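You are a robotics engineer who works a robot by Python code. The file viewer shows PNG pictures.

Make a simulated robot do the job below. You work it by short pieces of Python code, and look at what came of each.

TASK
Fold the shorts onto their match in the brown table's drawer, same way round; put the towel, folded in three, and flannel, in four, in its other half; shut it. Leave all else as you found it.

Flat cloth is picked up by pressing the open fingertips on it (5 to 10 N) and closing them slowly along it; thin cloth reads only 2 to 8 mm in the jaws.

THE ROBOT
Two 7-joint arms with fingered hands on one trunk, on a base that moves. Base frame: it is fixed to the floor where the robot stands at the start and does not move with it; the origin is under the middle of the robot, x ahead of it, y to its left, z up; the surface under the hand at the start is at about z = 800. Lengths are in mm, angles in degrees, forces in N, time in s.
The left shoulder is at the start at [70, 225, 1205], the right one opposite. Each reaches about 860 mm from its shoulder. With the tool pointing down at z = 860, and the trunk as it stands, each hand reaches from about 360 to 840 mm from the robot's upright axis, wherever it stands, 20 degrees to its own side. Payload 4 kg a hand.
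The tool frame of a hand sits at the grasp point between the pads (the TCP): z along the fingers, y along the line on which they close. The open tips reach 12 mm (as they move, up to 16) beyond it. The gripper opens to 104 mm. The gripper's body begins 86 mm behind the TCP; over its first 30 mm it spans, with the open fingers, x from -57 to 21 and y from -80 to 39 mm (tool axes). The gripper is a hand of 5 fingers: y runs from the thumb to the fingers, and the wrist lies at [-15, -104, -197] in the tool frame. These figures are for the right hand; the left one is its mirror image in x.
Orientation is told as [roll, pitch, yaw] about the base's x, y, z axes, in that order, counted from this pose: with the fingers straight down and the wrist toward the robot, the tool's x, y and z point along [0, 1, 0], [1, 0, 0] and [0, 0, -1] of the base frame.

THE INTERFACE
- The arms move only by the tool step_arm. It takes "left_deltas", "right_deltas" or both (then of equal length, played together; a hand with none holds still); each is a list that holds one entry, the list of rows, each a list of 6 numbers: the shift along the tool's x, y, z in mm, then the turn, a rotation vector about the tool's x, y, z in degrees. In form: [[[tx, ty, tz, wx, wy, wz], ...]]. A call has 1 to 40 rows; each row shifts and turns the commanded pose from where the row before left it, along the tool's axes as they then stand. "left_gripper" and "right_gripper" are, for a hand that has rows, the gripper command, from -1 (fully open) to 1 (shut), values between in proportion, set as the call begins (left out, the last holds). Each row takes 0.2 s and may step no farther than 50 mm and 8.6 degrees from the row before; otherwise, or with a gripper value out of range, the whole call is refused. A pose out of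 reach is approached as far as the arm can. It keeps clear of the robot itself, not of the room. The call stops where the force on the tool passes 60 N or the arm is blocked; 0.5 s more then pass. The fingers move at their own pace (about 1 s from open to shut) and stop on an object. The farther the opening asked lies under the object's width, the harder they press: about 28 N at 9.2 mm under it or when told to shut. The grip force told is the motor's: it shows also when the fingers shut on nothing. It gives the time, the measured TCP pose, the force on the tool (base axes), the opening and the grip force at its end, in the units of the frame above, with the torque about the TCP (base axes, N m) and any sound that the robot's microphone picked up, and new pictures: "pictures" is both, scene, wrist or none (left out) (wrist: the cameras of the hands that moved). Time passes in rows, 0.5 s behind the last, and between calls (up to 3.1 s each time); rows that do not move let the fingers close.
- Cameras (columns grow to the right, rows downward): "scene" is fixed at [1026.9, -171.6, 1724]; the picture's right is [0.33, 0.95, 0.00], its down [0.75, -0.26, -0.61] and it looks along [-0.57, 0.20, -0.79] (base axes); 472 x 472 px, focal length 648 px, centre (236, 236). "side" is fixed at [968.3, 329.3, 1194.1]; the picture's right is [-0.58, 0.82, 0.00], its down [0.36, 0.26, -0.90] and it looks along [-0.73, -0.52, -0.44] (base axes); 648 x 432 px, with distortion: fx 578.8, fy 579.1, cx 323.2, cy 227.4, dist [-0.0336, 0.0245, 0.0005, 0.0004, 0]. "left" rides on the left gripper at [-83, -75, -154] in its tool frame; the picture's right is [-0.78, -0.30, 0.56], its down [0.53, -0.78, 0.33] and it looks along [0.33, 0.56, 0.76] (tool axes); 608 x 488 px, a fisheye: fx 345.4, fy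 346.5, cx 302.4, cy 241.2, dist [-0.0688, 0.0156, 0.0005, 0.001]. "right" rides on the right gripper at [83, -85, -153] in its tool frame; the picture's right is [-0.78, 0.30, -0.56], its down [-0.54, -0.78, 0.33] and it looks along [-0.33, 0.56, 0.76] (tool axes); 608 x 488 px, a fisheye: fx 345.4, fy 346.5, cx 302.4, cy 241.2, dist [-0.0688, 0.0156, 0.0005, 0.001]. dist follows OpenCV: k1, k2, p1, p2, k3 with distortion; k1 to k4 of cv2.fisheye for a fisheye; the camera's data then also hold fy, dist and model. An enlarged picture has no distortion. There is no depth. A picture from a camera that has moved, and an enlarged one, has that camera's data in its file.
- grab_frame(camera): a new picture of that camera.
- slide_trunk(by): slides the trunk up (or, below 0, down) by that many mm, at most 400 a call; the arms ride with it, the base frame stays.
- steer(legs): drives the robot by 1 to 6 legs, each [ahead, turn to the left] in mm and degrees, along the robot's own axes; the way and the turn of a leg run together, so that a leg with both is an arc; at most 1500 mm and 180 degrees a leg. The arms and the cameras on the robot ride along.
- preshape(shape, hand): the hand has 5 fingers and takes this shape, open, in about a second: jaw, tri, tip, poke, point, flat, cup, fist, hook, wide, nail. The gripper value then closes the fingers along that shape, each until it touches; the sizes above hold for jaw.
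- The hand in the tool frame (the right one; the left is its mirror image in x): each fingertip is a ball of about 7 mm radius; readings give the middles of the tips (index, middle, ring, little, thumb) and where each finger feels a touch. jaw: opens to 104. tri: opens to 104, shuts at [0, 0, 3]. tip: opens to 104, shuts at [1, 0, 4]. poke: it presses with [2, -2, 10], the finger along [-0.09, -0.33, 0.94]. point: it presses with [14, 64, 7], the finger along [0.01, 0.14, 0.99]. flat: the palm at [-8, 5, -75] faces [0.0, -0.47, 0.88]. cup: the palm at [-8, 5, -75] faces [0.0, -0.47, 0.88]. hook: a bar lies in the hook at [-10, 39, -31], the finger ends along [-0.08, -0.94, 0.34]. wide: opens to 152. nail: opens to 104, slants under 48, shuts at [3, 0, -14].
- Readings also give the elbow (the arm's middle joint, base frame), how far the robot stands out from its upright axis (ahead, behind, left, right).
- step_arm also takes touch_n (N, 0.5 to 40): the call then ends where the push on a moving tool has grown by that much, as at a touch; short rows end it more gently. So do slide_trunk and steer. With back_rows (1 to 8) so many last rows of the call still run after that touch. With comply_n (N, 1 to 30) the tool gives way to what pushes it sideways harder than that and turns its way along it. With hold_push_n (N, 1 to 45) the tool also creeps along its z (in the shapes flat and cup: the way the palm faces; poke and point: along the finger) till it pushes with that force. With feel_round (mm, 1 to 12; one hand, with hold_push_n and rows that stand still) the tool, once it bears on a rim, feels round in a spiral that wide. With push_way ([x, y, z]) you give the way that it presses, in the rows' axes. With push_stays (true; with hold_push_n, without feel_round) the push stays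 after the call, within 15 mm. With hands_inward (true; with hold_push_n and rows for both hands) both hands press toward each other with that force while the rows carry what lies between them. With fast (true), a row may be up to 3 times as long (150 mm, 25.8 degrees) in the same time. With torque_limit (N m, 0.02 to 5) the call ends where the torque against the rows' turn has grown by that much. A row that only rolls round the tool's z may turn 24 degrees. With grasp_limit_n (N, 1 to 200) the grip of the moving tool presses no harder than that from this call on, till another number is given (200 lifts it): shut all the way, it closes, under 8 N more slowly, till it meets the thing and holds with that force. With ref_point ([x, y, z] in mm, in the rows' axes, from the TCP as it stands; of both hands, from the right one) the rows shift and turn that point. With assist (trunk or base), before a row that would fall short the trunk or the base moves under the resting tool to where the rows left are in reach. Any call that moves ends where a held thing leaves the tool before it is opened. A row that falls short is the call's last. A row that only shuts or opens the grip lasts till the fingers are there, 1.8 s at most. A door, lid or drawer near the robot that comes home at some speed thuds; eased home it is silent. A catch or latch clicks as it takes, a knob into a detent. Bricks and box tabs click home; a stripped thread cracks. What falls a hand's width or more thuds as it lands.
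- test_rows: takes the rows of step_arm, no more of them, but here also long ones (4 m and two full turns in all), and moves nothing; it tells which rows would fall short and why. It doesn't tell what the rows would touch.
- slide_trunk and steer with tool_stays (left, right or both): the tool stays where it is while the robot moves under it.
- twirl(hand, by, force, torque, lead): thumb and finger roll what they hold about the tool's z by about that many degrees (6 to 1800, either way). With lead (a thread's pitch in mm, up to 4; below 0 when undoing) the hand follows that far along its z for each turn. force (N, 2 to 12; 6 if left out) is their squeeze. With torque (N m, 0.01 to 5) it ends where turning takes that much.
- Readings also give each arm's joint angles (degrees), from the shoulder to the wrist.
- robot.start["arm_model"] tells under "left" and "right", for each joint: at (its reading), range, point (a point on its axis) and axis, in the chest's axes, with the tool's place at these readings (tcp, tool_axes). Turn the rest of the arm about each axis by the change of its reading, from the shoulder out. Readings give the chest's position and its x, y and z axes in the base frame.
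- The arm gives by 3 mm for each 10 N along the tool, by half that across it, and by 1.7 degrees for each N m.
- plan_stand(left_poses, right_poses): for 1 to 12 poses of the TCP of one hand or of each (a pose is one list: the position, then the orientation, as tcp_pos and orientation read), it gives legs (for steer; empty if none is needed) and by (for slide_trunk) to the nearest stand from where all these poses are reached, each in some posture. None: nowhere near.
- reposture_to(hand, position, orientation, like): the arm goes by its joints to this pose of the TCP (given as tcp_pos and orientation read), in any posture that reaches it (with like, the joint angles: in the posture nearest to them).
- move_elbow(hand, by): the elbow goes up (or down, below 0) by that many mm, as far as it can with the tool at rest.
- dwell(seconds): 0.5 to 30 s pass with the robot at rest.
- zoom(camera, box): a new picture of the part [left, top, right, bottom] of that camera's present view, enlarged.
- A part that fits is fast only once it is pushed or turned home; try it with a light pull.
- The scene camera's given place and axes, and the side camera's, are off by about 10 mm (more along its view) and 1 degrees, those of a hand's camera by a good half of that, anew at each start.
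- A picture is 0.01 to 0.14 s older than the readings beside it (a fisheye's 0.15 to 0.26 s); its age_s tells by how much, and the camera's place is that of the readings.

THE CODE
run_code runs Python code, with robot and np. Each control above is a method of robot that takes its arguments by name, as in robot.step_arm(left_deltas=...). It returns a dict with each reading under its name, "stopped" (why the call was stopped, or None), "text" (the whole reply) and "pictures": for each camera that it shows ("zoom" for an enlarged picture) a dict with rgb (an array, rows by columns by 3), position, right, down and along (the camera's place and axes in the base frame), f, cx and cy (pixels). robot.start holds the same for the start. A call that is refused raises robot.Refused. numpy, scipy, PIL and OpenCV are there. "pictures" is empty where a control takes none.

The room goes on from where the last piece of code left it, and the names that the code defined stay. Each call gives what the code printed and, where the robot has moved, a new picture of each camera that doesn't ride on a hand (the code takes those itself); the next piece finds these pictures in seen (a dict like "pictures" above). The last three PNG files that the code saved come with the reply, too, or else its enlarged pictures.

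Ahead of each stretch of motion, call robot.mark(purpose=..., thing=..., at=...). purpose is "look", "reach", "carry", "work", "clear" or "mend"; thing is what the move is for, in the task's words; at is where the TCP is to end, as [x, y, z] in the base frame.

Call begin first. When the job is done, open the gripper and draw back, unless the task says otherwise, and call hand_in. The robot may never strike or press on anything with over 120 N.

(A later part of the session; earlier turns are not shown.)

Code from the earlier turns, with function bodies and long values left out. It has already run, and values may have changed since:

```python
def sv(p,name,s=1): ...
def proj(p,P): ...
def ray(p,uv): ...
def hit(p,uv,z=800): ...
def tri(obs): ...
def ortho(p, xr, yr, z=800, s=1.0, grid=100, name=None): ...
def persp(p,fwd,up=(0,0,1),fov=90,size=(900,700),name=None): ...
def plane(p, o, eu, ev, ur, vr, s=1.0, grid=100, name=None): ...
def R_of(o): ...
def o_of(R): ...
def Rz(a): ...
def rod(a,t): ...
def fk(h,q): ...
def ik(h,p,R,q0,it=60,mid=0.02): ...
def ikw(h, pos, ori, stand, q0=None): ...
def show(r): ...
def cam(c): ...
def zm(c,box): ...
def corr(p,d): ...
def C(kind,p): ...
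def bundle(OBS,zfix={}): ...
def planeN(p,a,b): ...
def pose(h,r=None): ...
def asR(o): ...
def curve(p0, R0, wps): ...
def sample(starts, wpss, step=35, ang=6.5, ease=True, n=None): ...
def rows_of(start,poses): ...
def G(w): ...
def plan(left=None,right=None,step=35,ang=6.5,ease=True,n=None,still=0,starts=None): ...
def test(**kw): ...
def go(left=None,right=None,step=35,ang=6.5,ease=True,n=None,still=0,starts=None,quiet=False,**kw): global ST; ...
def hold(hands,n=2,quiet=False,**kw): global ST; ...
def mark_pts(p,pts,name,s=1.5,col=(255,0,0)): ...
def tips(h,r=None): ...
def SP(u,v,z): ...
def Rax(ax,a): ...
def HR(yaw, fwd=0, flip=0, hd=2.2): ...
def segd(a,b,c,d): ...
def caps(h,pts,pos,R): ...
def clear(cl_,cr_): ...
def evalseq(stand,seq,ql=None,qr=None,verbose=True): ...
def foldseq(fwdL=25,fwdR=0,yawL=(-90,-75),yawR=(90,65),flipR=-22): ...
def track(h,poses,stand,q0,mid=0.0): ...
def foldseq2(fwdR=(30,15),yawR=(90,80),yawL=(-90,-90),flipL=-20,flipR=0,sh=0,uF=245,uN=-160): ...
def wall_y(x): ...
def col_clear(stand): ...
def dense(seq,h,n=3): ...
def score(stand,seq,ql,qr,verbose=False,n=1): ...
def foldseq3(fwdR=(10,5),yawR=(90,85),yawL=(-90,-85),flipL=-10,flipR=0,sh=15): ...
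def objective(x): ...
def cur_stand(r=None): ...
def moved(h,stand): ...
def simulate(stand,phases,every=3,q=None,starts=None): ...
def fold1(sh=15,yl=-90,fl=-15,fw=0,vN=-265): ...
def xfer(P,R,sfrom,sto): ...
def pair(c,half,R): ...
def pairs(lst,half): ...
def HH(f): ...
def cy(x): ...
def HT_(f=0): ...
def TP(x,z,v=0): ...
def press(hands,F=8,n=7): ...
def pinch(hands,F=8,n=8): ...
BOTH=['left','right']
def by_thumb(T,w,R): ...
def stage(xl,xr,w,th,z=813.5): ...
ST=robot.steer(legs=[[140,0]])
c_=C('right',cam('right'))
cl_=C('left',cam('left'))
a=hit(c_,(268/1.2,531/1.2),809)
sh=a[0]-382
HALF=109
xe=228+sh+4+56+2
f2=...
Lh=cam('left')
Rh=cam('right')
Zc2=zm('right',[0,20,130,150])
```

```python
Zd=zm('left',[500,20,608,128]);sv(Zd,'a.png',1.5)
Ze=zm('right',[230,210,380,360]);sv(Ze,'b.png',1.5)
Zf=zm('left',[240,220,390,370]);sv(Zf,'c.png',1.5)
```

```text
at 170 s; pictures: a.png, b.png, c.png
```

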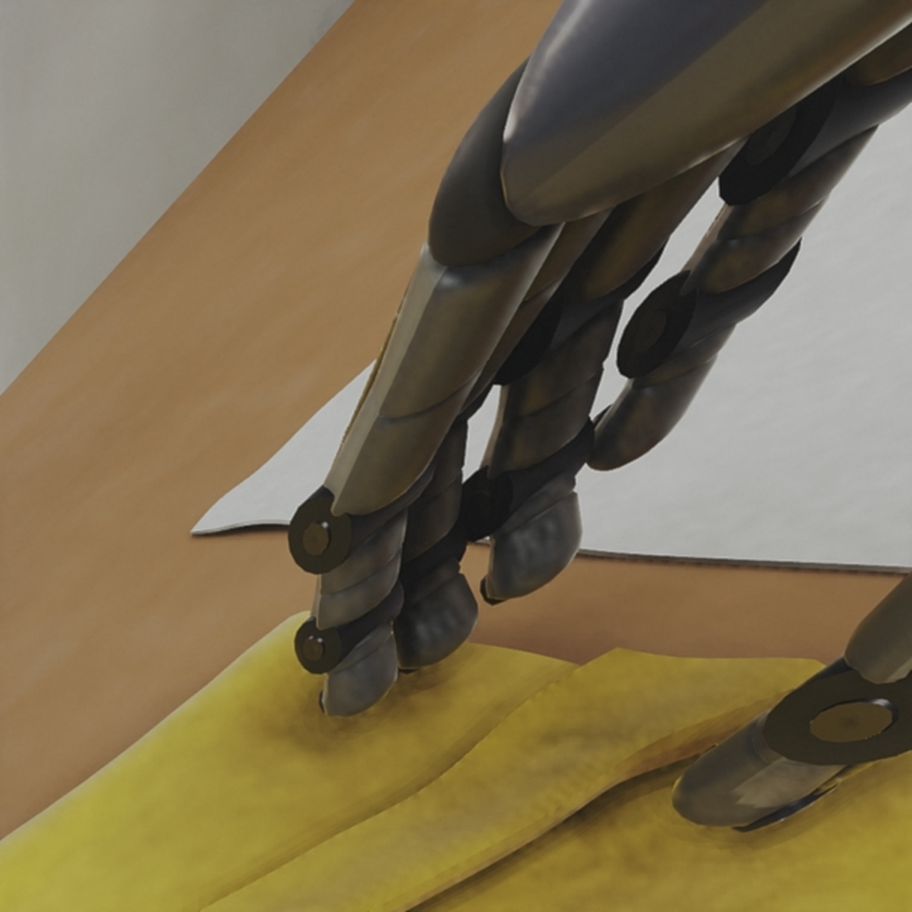

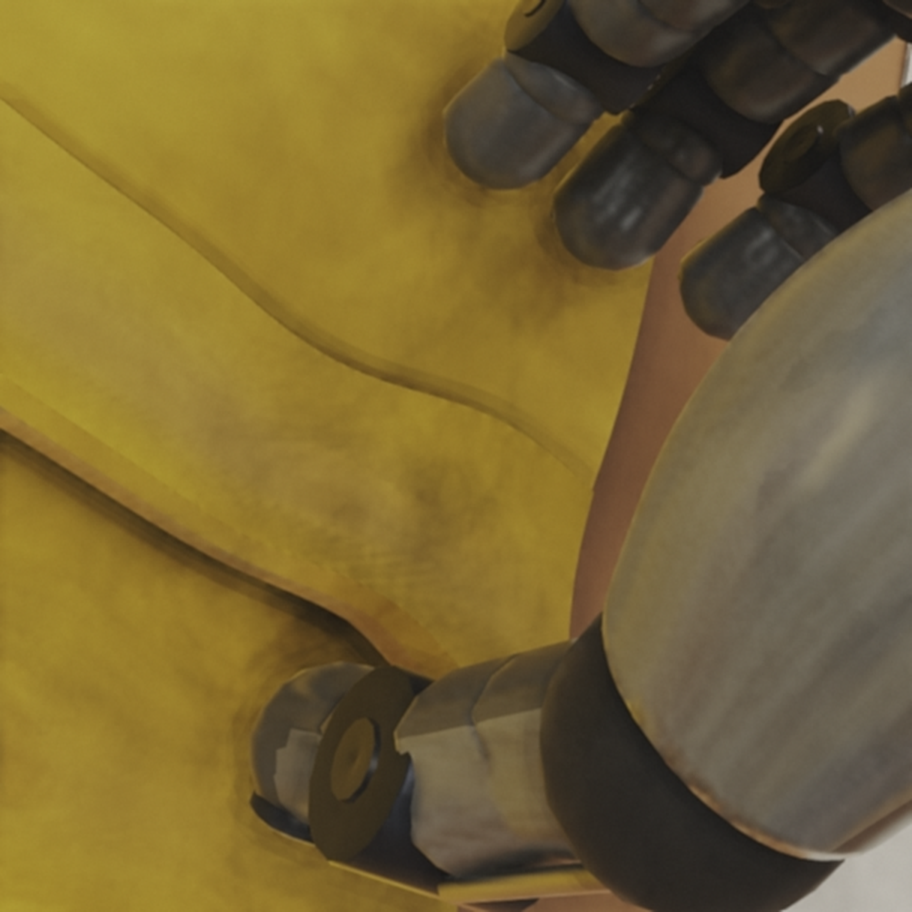

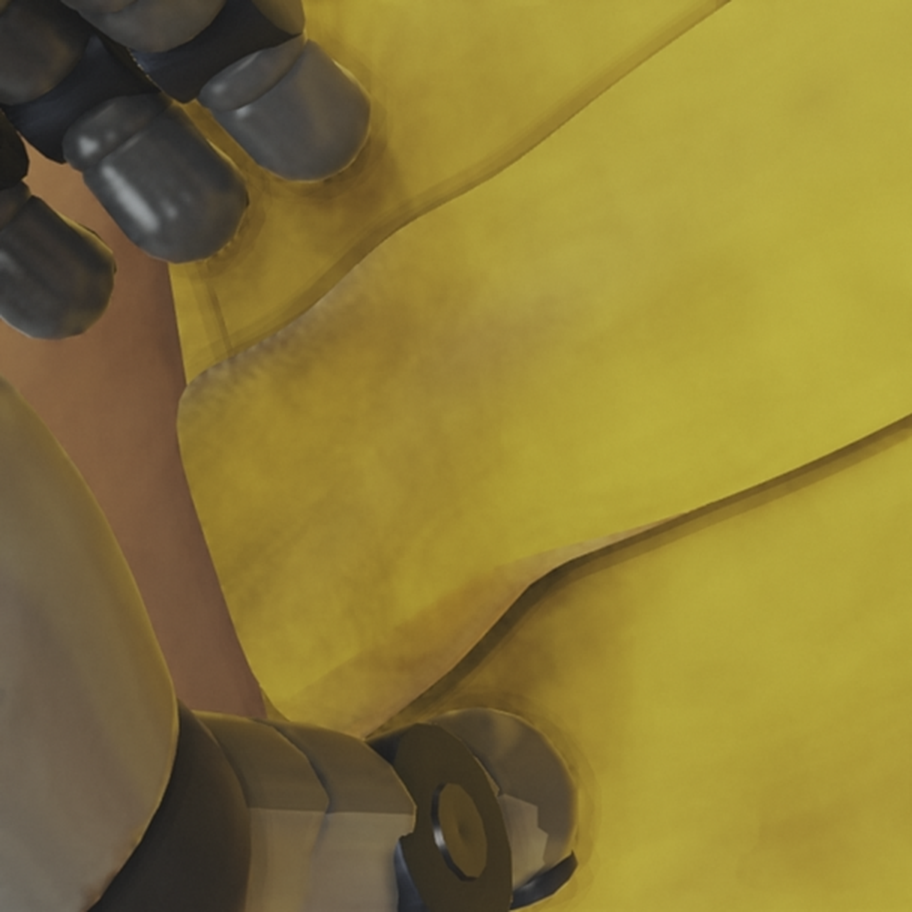

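```python
print('flap right corner',tri([(C('left',Zd),(613/1.5,650/1.5)),(C('right',Ze),(597/1.5,490/1.5))]))
print('flap left corner',tri([(C('right',Zc2),(335/1.3,560/1.3)),(C('left',Zf),(182/1.5,400/1.5))]))
def aty(p,uv,y):
    d=ray(p,uv);o=np.asarray(p['position']);return o+d*(y-o[1])/d[1]
cz=C('left',Zd)
for nm,uv in [('top layer behind flap',(575,663)),('top layer 2',(470,643)),('far crest',(305,612)),('flap mid',(700,657)),('flap crease',(815,660))]: print('R',nm,aty(cz,(uv[0]/1.5,uv[1]/1.5),762))
cz=C('right',Zc2)
for nm,uv in [('top layer behind flap',(375,576)),('far crest',(525,538)),('flap top',(290,562)),('flap crease',(203,605)),('near loop',(20,663))]: print('L',nm,aty(cz,(uv[0]/1.3,uv[1]/1.3),1040))
```

```text
flap right corner (array([330.8, 761.9, 822. ]), [0.7803098473470971, 0.7805433876000073])
flap left corner (array([ 331.5, 1033.5,  832.3]), [0.6595196502527173, 0.6616938845879279])
R top layer behind flap [335.9 762.  817.4]
R top layer 2 [361.  762.  817.7]
R far crest [414.8 762.  818.2]
R flap mid [315.  762.  823.1]
R flap crease [299.2 762.  825.6]
L top layer behind flap [ 347.  1040.   817.8]
L far crest [ 412.3 1040.   817.9]
L flap top [ 325.1 1040.   828.2]
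L flap crease [ 300.7 1040.   821.6]
L near loop [ 264.5 1040.   818.2]
at 170 s; pictures: none, as the robot has not moved
```

```python
def by_finger(T,w,R): return np.asarray(T,float)-R@np.array([0,(w+14)/2+.7,4.1])
R=HT_(-6)
robot.mark(purpose='work',thing='towel, roll the turned edge flat',at=[245,1012,836])
go(left=[(by_finger(p,56,R),R) for p in ([353,1012,830],[350,1012,826.3],[322,1012,826.5])],
   right=[(by_finger(p,56,R),R) for p in ([350,795,830],[343,795,826.3],[313,795,826.5])],step=9,ang=4)
print(tips('left')[[0,1,4]],tips('right')[[0,1,4]])
sv(zm('left',[500,20,608,128]),'a.png',1.3);sv(zm('right',[0,20,130,150]),'b.png',1.3);sv(cam('right'),'c.png',1.3)
```

```text
stopped: None t 171.9 base [-175.6, 859.8, 3.4] chest [-177.0, 861.6, 1203.8]
left [287.7, 1011.9, 833.5] [0.4, 5.8, 0.3] F [1.1, 2.2, 1.7] w 55.8 ff 0.1 q [31.1, 33.9, -51.7, 117.1, 20.9, -88.3, 53.8] el [27.0, 1270.0, 968.0]
right [278.8, 795.0, 834.2] [0.0, 6.2, -0.1] F [1.0, 0.4, 2.2] w 55.8 ff 0.1 q [22.5, 22.2, -45.0, 118.8, 8.3, -98.3, 52.3] el [44.0, 537.0, 922.0]
  > left joints allow a turn about the tool's z of: [230.0, -40.0]
  > right joints allow a turn about the tool's z of: [30.0, -240.0]
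[[ 321.7 1006.6  826. ]
 [ 322.5 1023.2  825.6]
 [ 252.2 1011.8  834.5]] [[313.6 799.9 826.6]
 [313.  783.6 826.7]
 [242.5 795.2 835.1]]
at 172 s; pictures: scene, side, a.png, b.png, c.png
```

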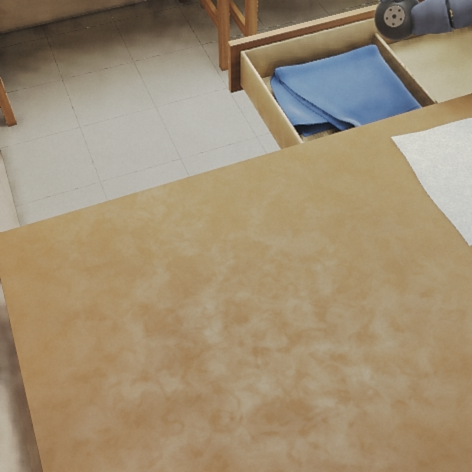

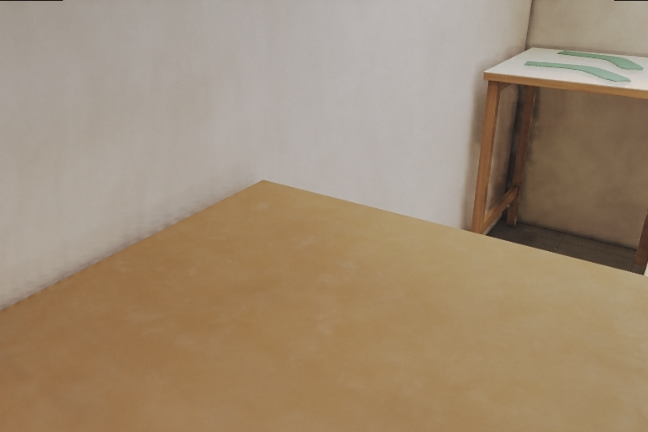

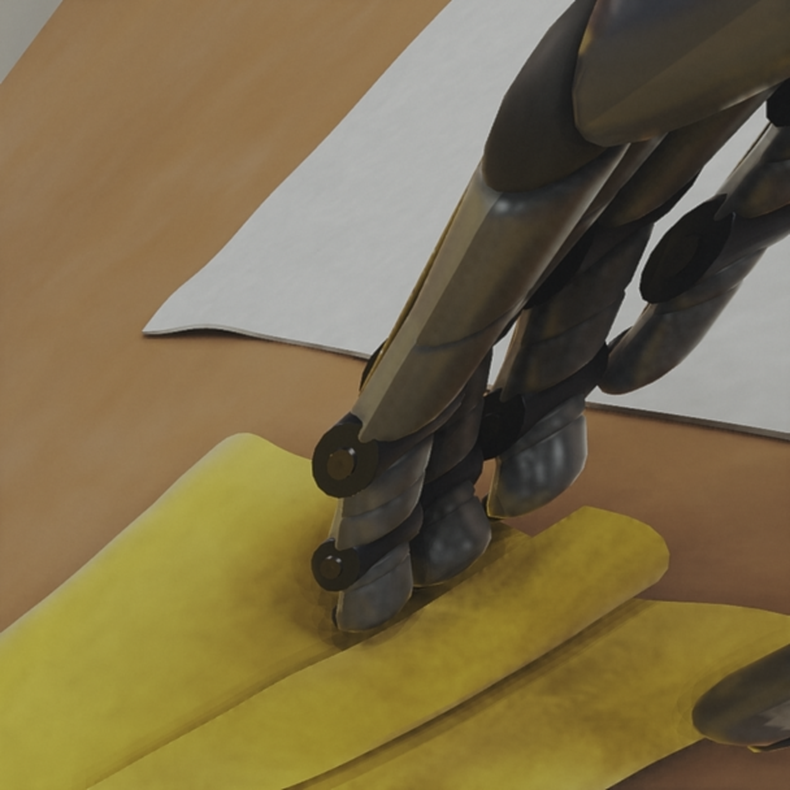

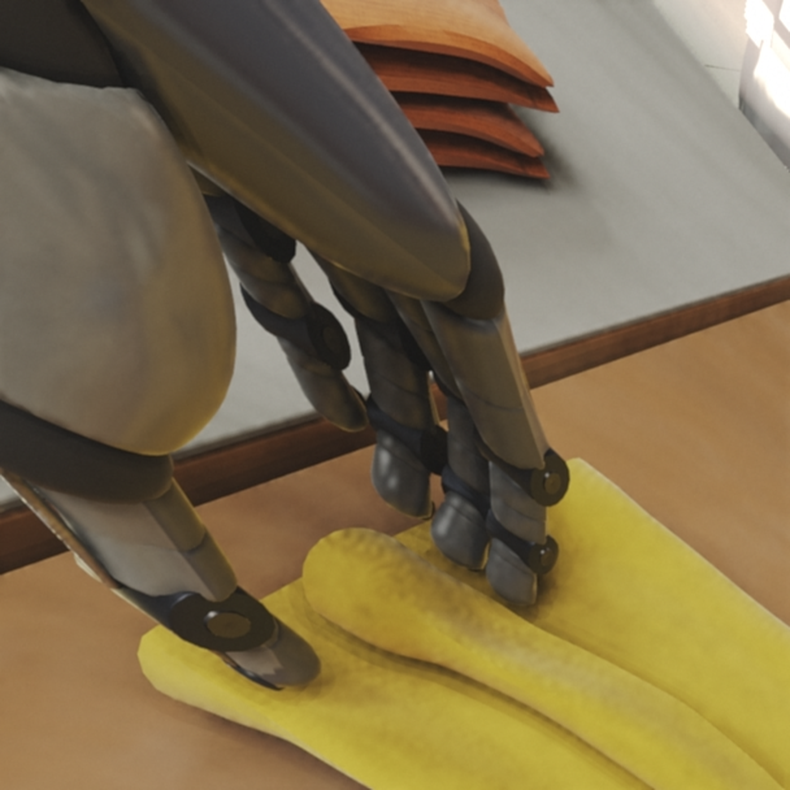

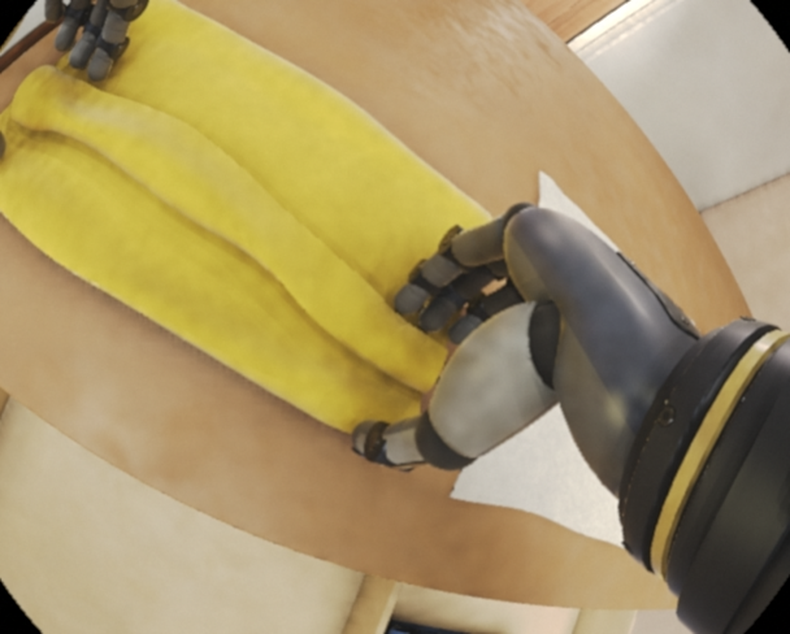

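```python
go(left=[(by_finger(p,56,R),R) for p in ([296,1012,826.8],[278,1012,830],[262,1012,835])],
   right=[(by_finger(p,56,R),R) for p in ([292,795,826.8],[276,795,830],[262,795,835])],step=9,ang=4)
print(tips('left')[[0,1,4]],tips('right')[[0,1,4]])
sv(zm('left',[490,10,608,128]),'a.png',1.3);sv(zm('right',[0,10,130,140]),'b.png',1.3);sv(cam('right'),'c.png',1.3)
```

```text
stopped: None t 174.2 base [-175.6, 859.8, 3.4] chest [-177.0, 861.6, 1203.8]
left [226.5, 1012.2, 843.5] [-0.2, 6.0, -0.2] F [-0.8, -0.2, 1.3] w 55.8 ff 0.1 q [25.4, 38.0, -51.9, 129.3, 18.6, -92.8, 57.9] el [-4.0, 1288.0, 966.0]
right [226.2, 794.8, 842.5] [-0.1, 6.2, -0.1] F [2.5, 0.9, 0.3] w 55.8 ff 0.1 q [17.7, 23.3, -47.3, 128.3, 4.5, -103.6, 55.0] el [19.0, 530.0, 914.0]
  > left joints allow a turn about the tool's z of: [240.0, -30.0]
  > right joints allow a turn about the tool's z of: [20.0, -260.0]
[[ 260.5 1006.6  835.9]
 [ 261.4 1023.2  835.4]
 [ 191.  1012.4  844.6]] [[261.  799.7 834.9]
 [260.4 783.4 835. ]
 [189.9 795.  843.4]]
at 174 s; pictures: scene, side, a.png, b.png, c.png
```

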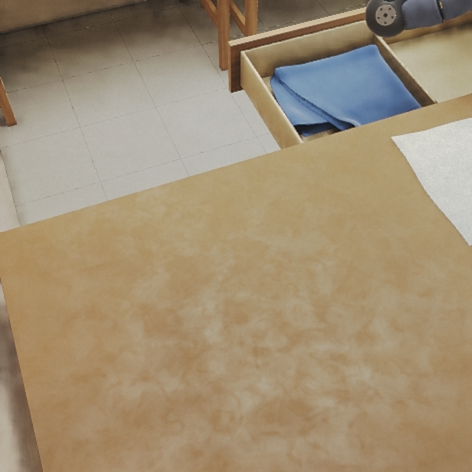

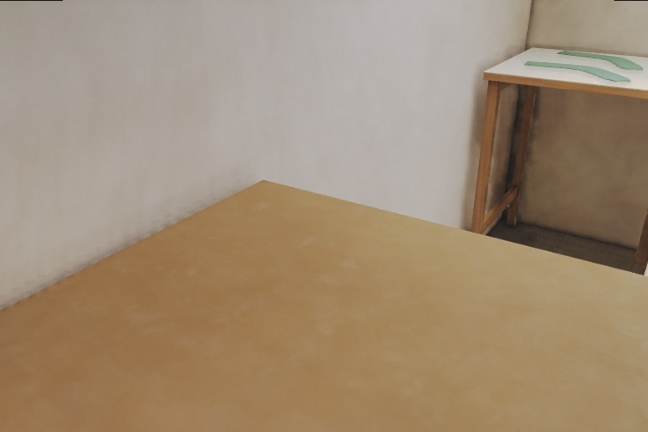

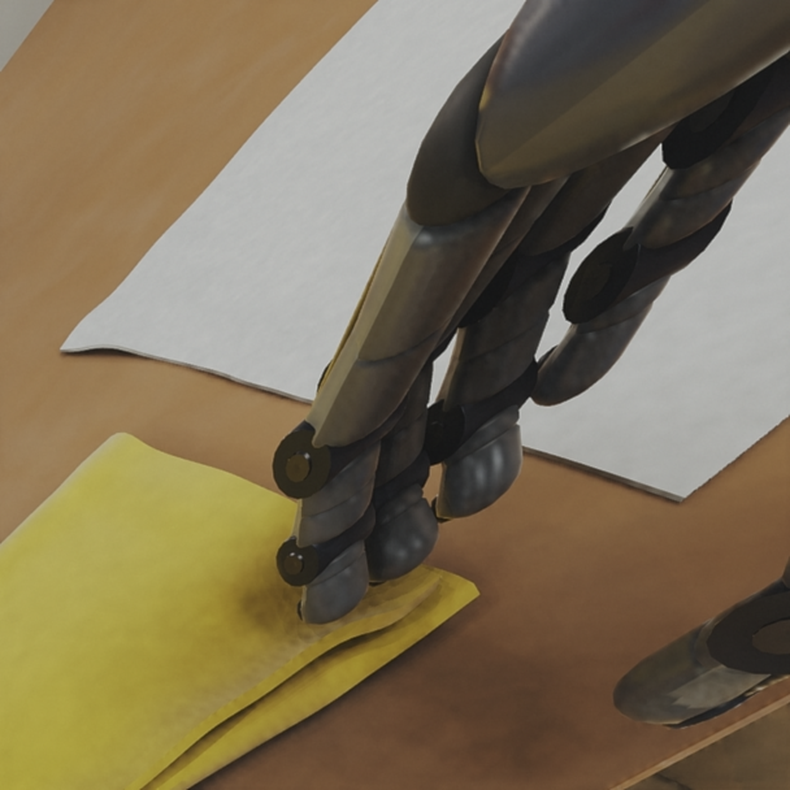

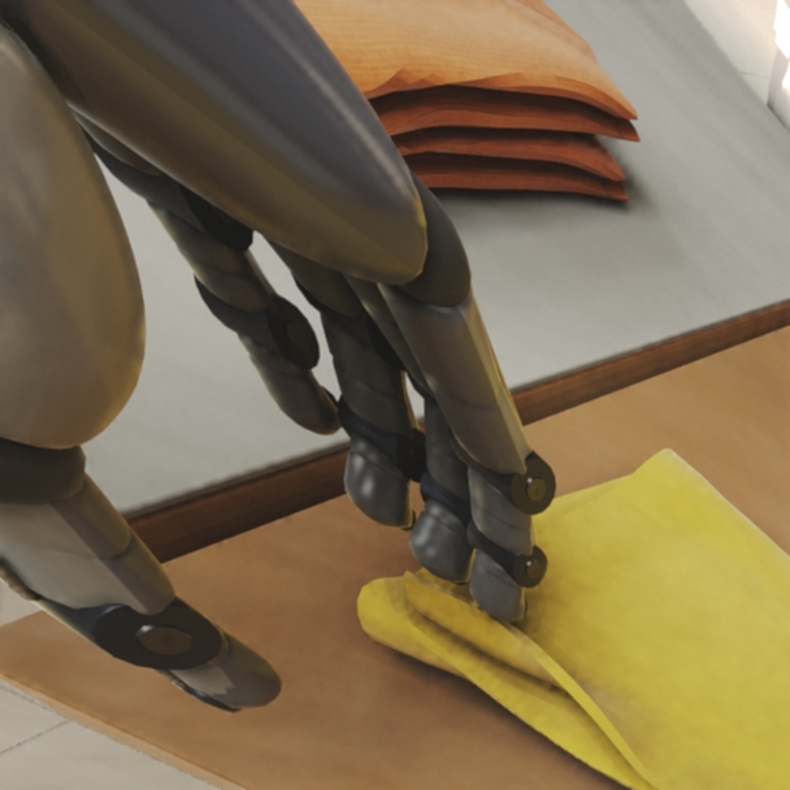

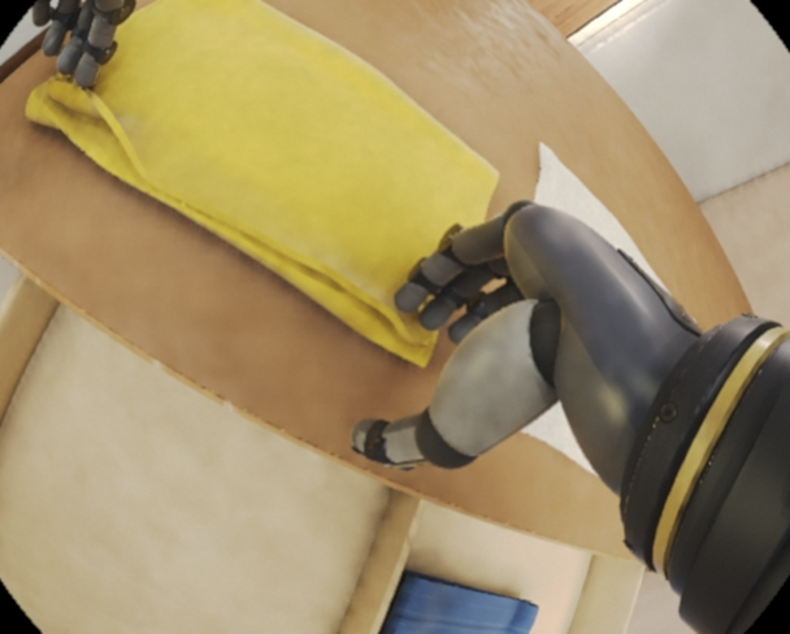

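```python
sv(zm('left',[230,190,370,330]),'a.png',1.5);sv(zm('right',[10,40,90,120]),'b.png',1.5)
ortho(C('left',cam('left')),(180,480),(720,1100),z=818,s=2.2,grid=50,name='c.png')
```

```text
at 174 s; pictures: a.png, b.png, c.png
```

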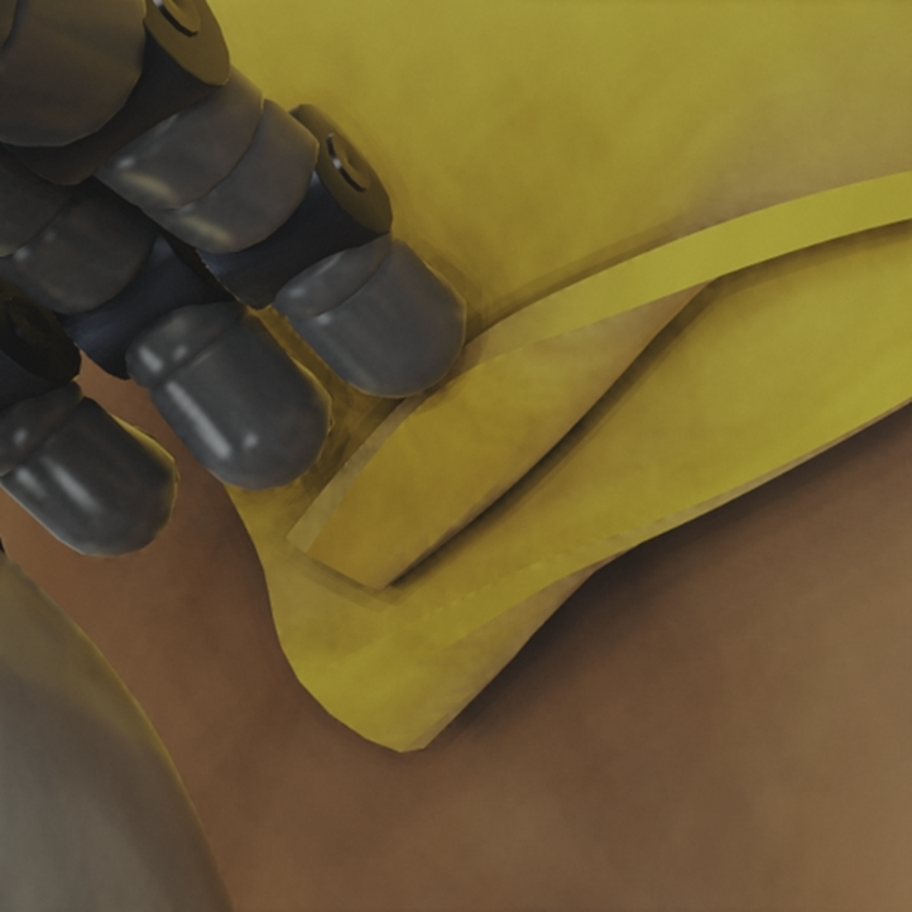

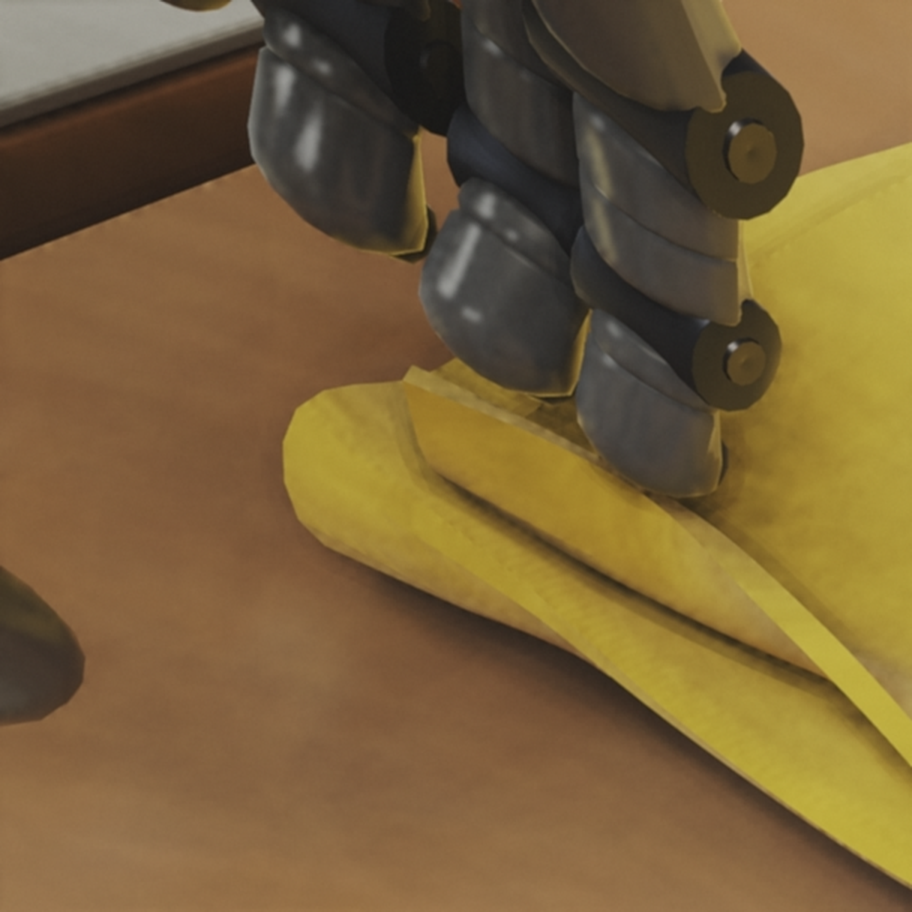

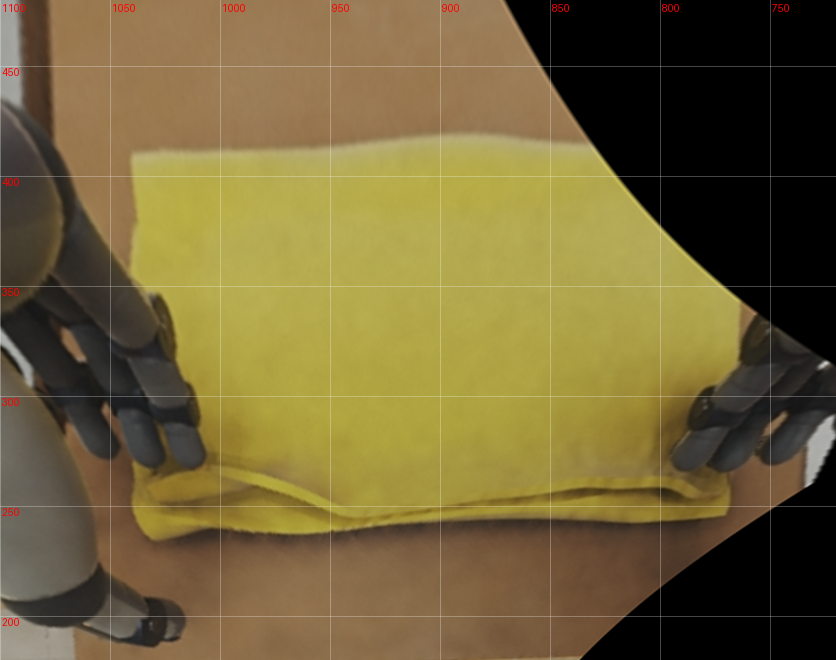

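```python
import inspect
pl=cam('left'); pr=cam('right')
sv(pl,'l.png',2); sv(pr,'r.png',2)
print(ST['text'])
```

```text
t: 174.2
left_tcp_pos: [226.5, 1012.2, 843.5]
left_orientation: [-0.2, 6.0, -0.2]
left_wrist_force: [-0.8, -0.2, 1.3]
left_ft_torque: [-0.06, 0.14, 0.03]
left_width: 55.8
left_finger_force: 0.1
left_shape: jaw
left_fingertips: [[-5.5, 34.6, 4.0], [11.1, 35.5, 4.4], [27.1, 36.7, 0.0], [42.9, 38.3, -12.5], [0.1, -35.4, 2.6]]
left_joint angles: [25.4, 38.0, -51.9, 129.3, 18.6, -92.8, 57.9]
left_elbow: [-4.0, 1288.0, 966.0]
right_tcp_pos: [226.2, 794.8, 842.5]
right_orientation: [-0.1, 6.2, -0.1]
right_wrist_force: [2.5, 0.9, 0.3]
right_ft_torque: [0.02, 0.39, -0.05]
right_width: 55.8
right_finger_force: 0.1
right_shape: jaw
right_fingertips: [[5.0, 35.4, 3.8], [-11.3, 34.8, 3.8], [-28.4, 35.8, 0.8], [-42.3, 37.1, -11.9], [0.1, -36.2, 3.0]]
right_joint angles: [17.7, 23.3, -47.3, 128.3, 4.5, -103.6, 55.0]
right_elbow: [19.0, 530.0, 914.0]
left joints allow a turn about the tool's z of: [240.0, -30.0]
right joints allow a turn about the tool's z of: [20.0, -260.0]
trunk travel left (down, up): [-699.0, 241.0]
robot x, y, heading: [-175.6, 859.8, 3.4]
stands out: [480.0, 270.0, 490.0, 420.0]
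chest position: [-177.0, 861.6, 1203.8]
chest axes: [[0.9984, 0.0574, -0.0001], [-0.0574, 0.9984, -0.0001], [0.0001, 0.0001, 1.0]]
at 174 s; pictures: l.png, r.png
```

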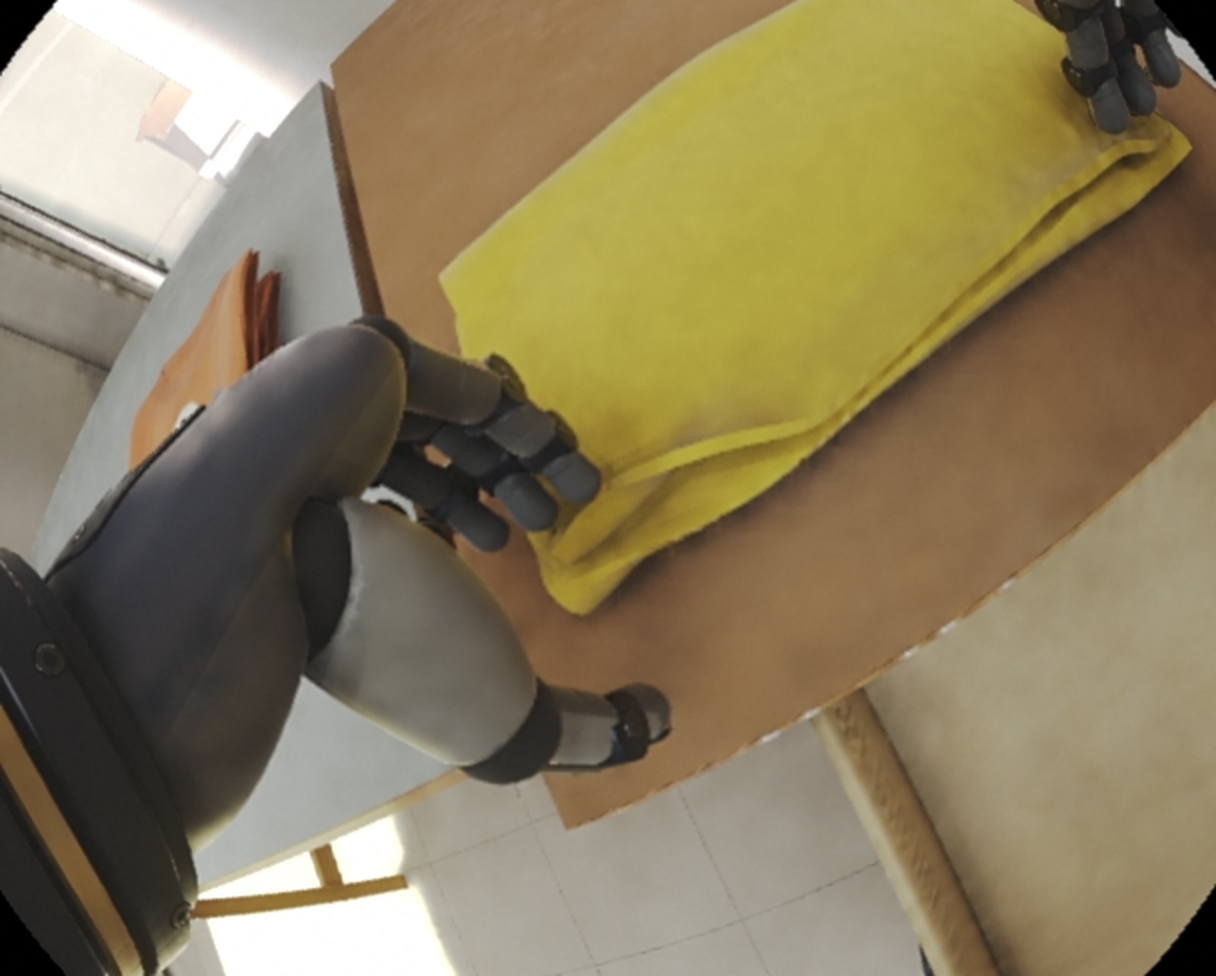

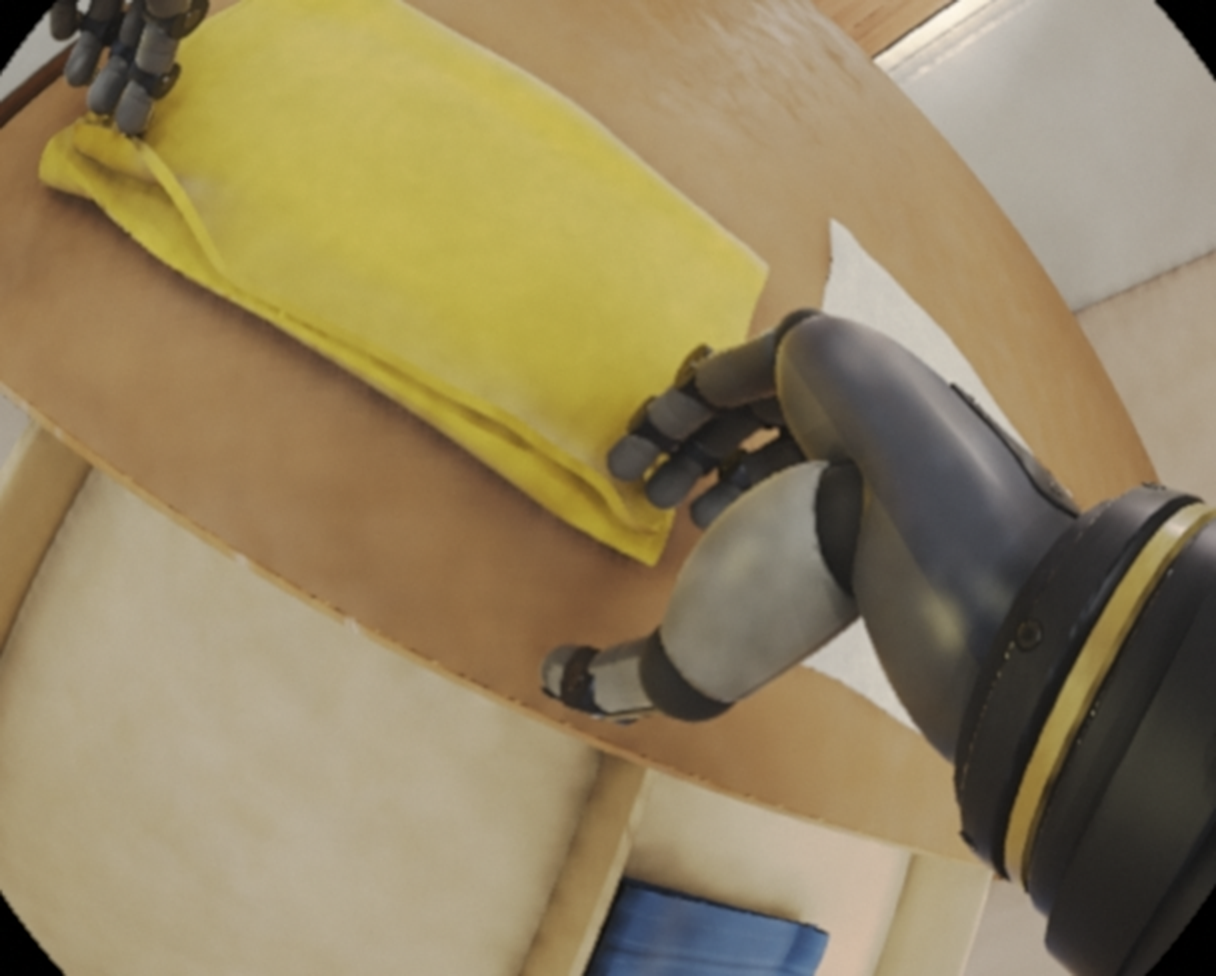

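```python
z1=zm('right',[0,20,160,180]); sv(z1,'z1.png',1.5)
z2=zm('left',[240,190,440,330]); sv(z2,'z2.png',1.5)
z3=zm('right',[230,180,370,300]); sv(z3,'z3.png',1.5)
print(tips('left'),tips('right'))
```

```text
[[ 260.5 1006.6  835.9]
 [ 261.4 1023.2  835.4]
 [ 263.1 1039.2  839.6]
 [ 266.  1055.   851.8]
 [ 191.  1012.4  844.6]] [[261.  799.7 834.9]
 [260.4 783.4 835. ]
 [261.7 766.3 837.9]
 [264.3 752.5 850.4]
 [189.9 795.  843.4]]
at 174 s; pictures: z1.png, z2.png, z3.png
```

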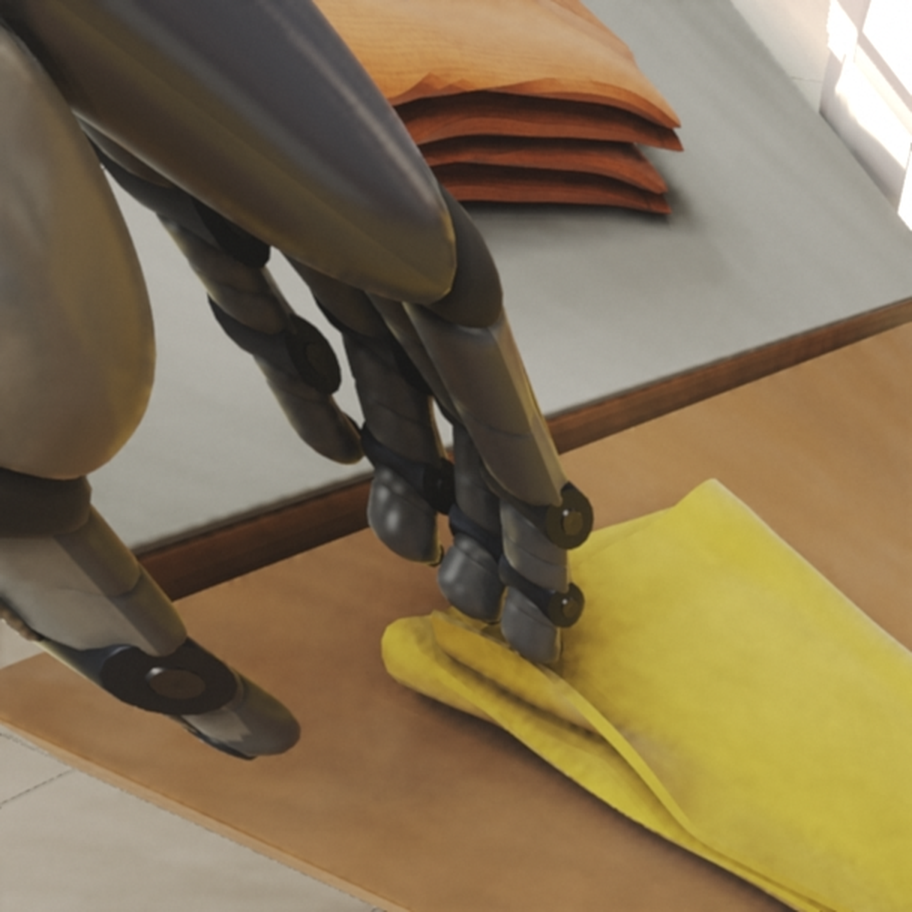

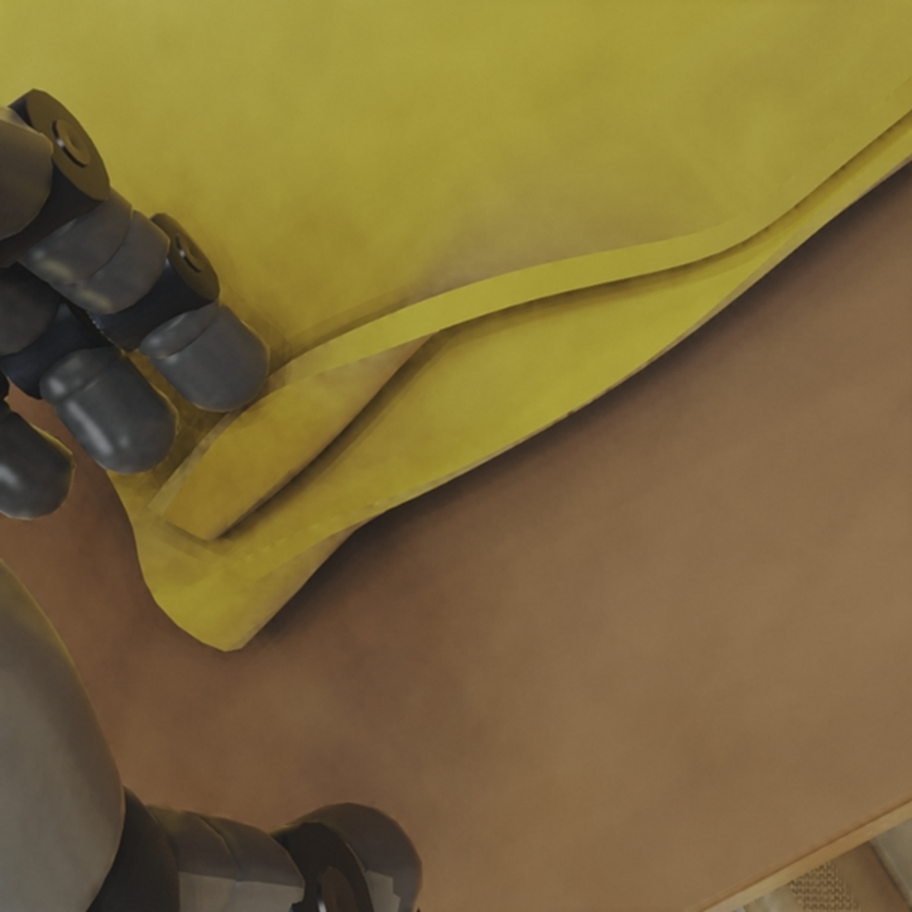

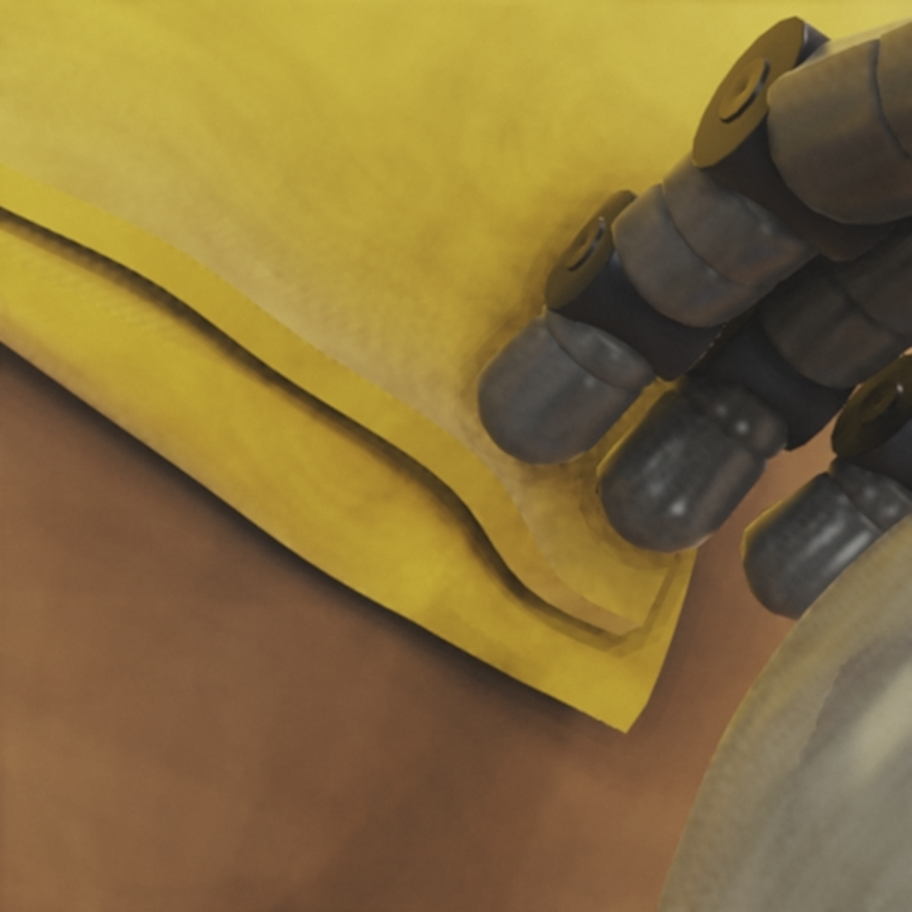

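```python
pl_=C('left',pl); pr_=C('right',pr)
o1=ortho(pl_,(60,300),(900,1080),z=743,s=3,grid=25,name='o1.png')
o2=ortho(pr_,(60,300),(580,760),z=718,s=3,grid=25,name='o2.png')
W=58
def two(xc,yc,z,half=95,yaw=10,fwd=0,hd=0):
    v=np.array([-np.sin(np.radians(hd)),np.cos(np.radians(hd)),0]);c=np.array([xc,yc,z],float)
    return (c+half*v,HR(-yaw,fwd,0,hd)),(c-half*v,HR(yaw,fwd,0,hd))
def twos(lst): return {'left':[a[0] for a in lst],'right':[a[1] for a in lst]}
Lh,Rh=two(301,901.5,846)
st=by_finger([240,1012,833],56,HT_(-6))
pR=pose('right')
path=dict(left=[(st,HT_(-6)),(st+[5,0,18],HT_(-6)),(Lh[0]+[-25,3,10],Lh[1]),Lh],right=[(pR[0]+[-6,0,0],pR[1]),(pR[0]+[0,0,16],pR[1]),(Rh[0]+[-25,-3,10],Rh[1]),Rh])
test(**path,step=20)
_=simulate(cur_stand(),[('hover',path),('down',twos([two(301,901.5,820)])),('lift',twos([two(301,901.5,930,fwd=15)]))])
```

```text
9 rows: every row is in reach
left fingertips at the last pose, as now bent (base frame): [[334.0, 985.0, 842.0], [337.0, 1001.0, 842.0], [341.0, 1017.0, 846.0], [346.0, 1032.0, 858.0], [265.0, 1003.0, 843.0]]
right fingertips at the last pose, as now bent (base frame): [[335.0, 818.0, 843.0], [337.0, 802.0, 843.0], [341.0, 785.0, 846.0], [345.0, 771.0, 859.0], [266.0, 800.0, 844.0]]
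hover gap 13 wall 821
    left err 0 q [ 32.  35. -53. 118.  21. -80.  46.] margin [ 89.  58.  94.  10. 143.  18. 112.] elbow [  26. 1277.  974.] min ez 964
    right err 0 q [ 24.  25. -46. 119.  10. -89.  45.] margin [ 83.  46.  99.  14. 154.   8. 117.] elbow [ 52. 526. 930.] min ez 913
down gap 15 wall 823
    left err 0 q [ 30.  35. -54. 115.  19. -76.  47.] margin [ 96.  58.  93.  27. 144.  37. 125.] elbow [  18. 1275.  967.] min ez 967
    right err 0 q [ 22.  25. -47. 116.   8. -85.  46.] margin [ 88.  48. 100.  27. 155.  28. 126.] elbow [ 41. 523. 926.] min ez 926
lift gap 15 wall 820
    left err 0 q [ 33.  38. -51. 131.  11. -83.  50.] margin [ 96.  59.  94.  13. 147.  32. 122.] elbow [  24. 1289.  983.] min ez 970
    right err 0 q [ 26.  25. -48. 131.  -1. -94.  46.] margin [ 89.  48.  99.  13. 158.  21. 125.] elbow [ 61. 522. 937.] min ez 928
at 174 s; pictures: scene, side, o1.png, o2.png
```

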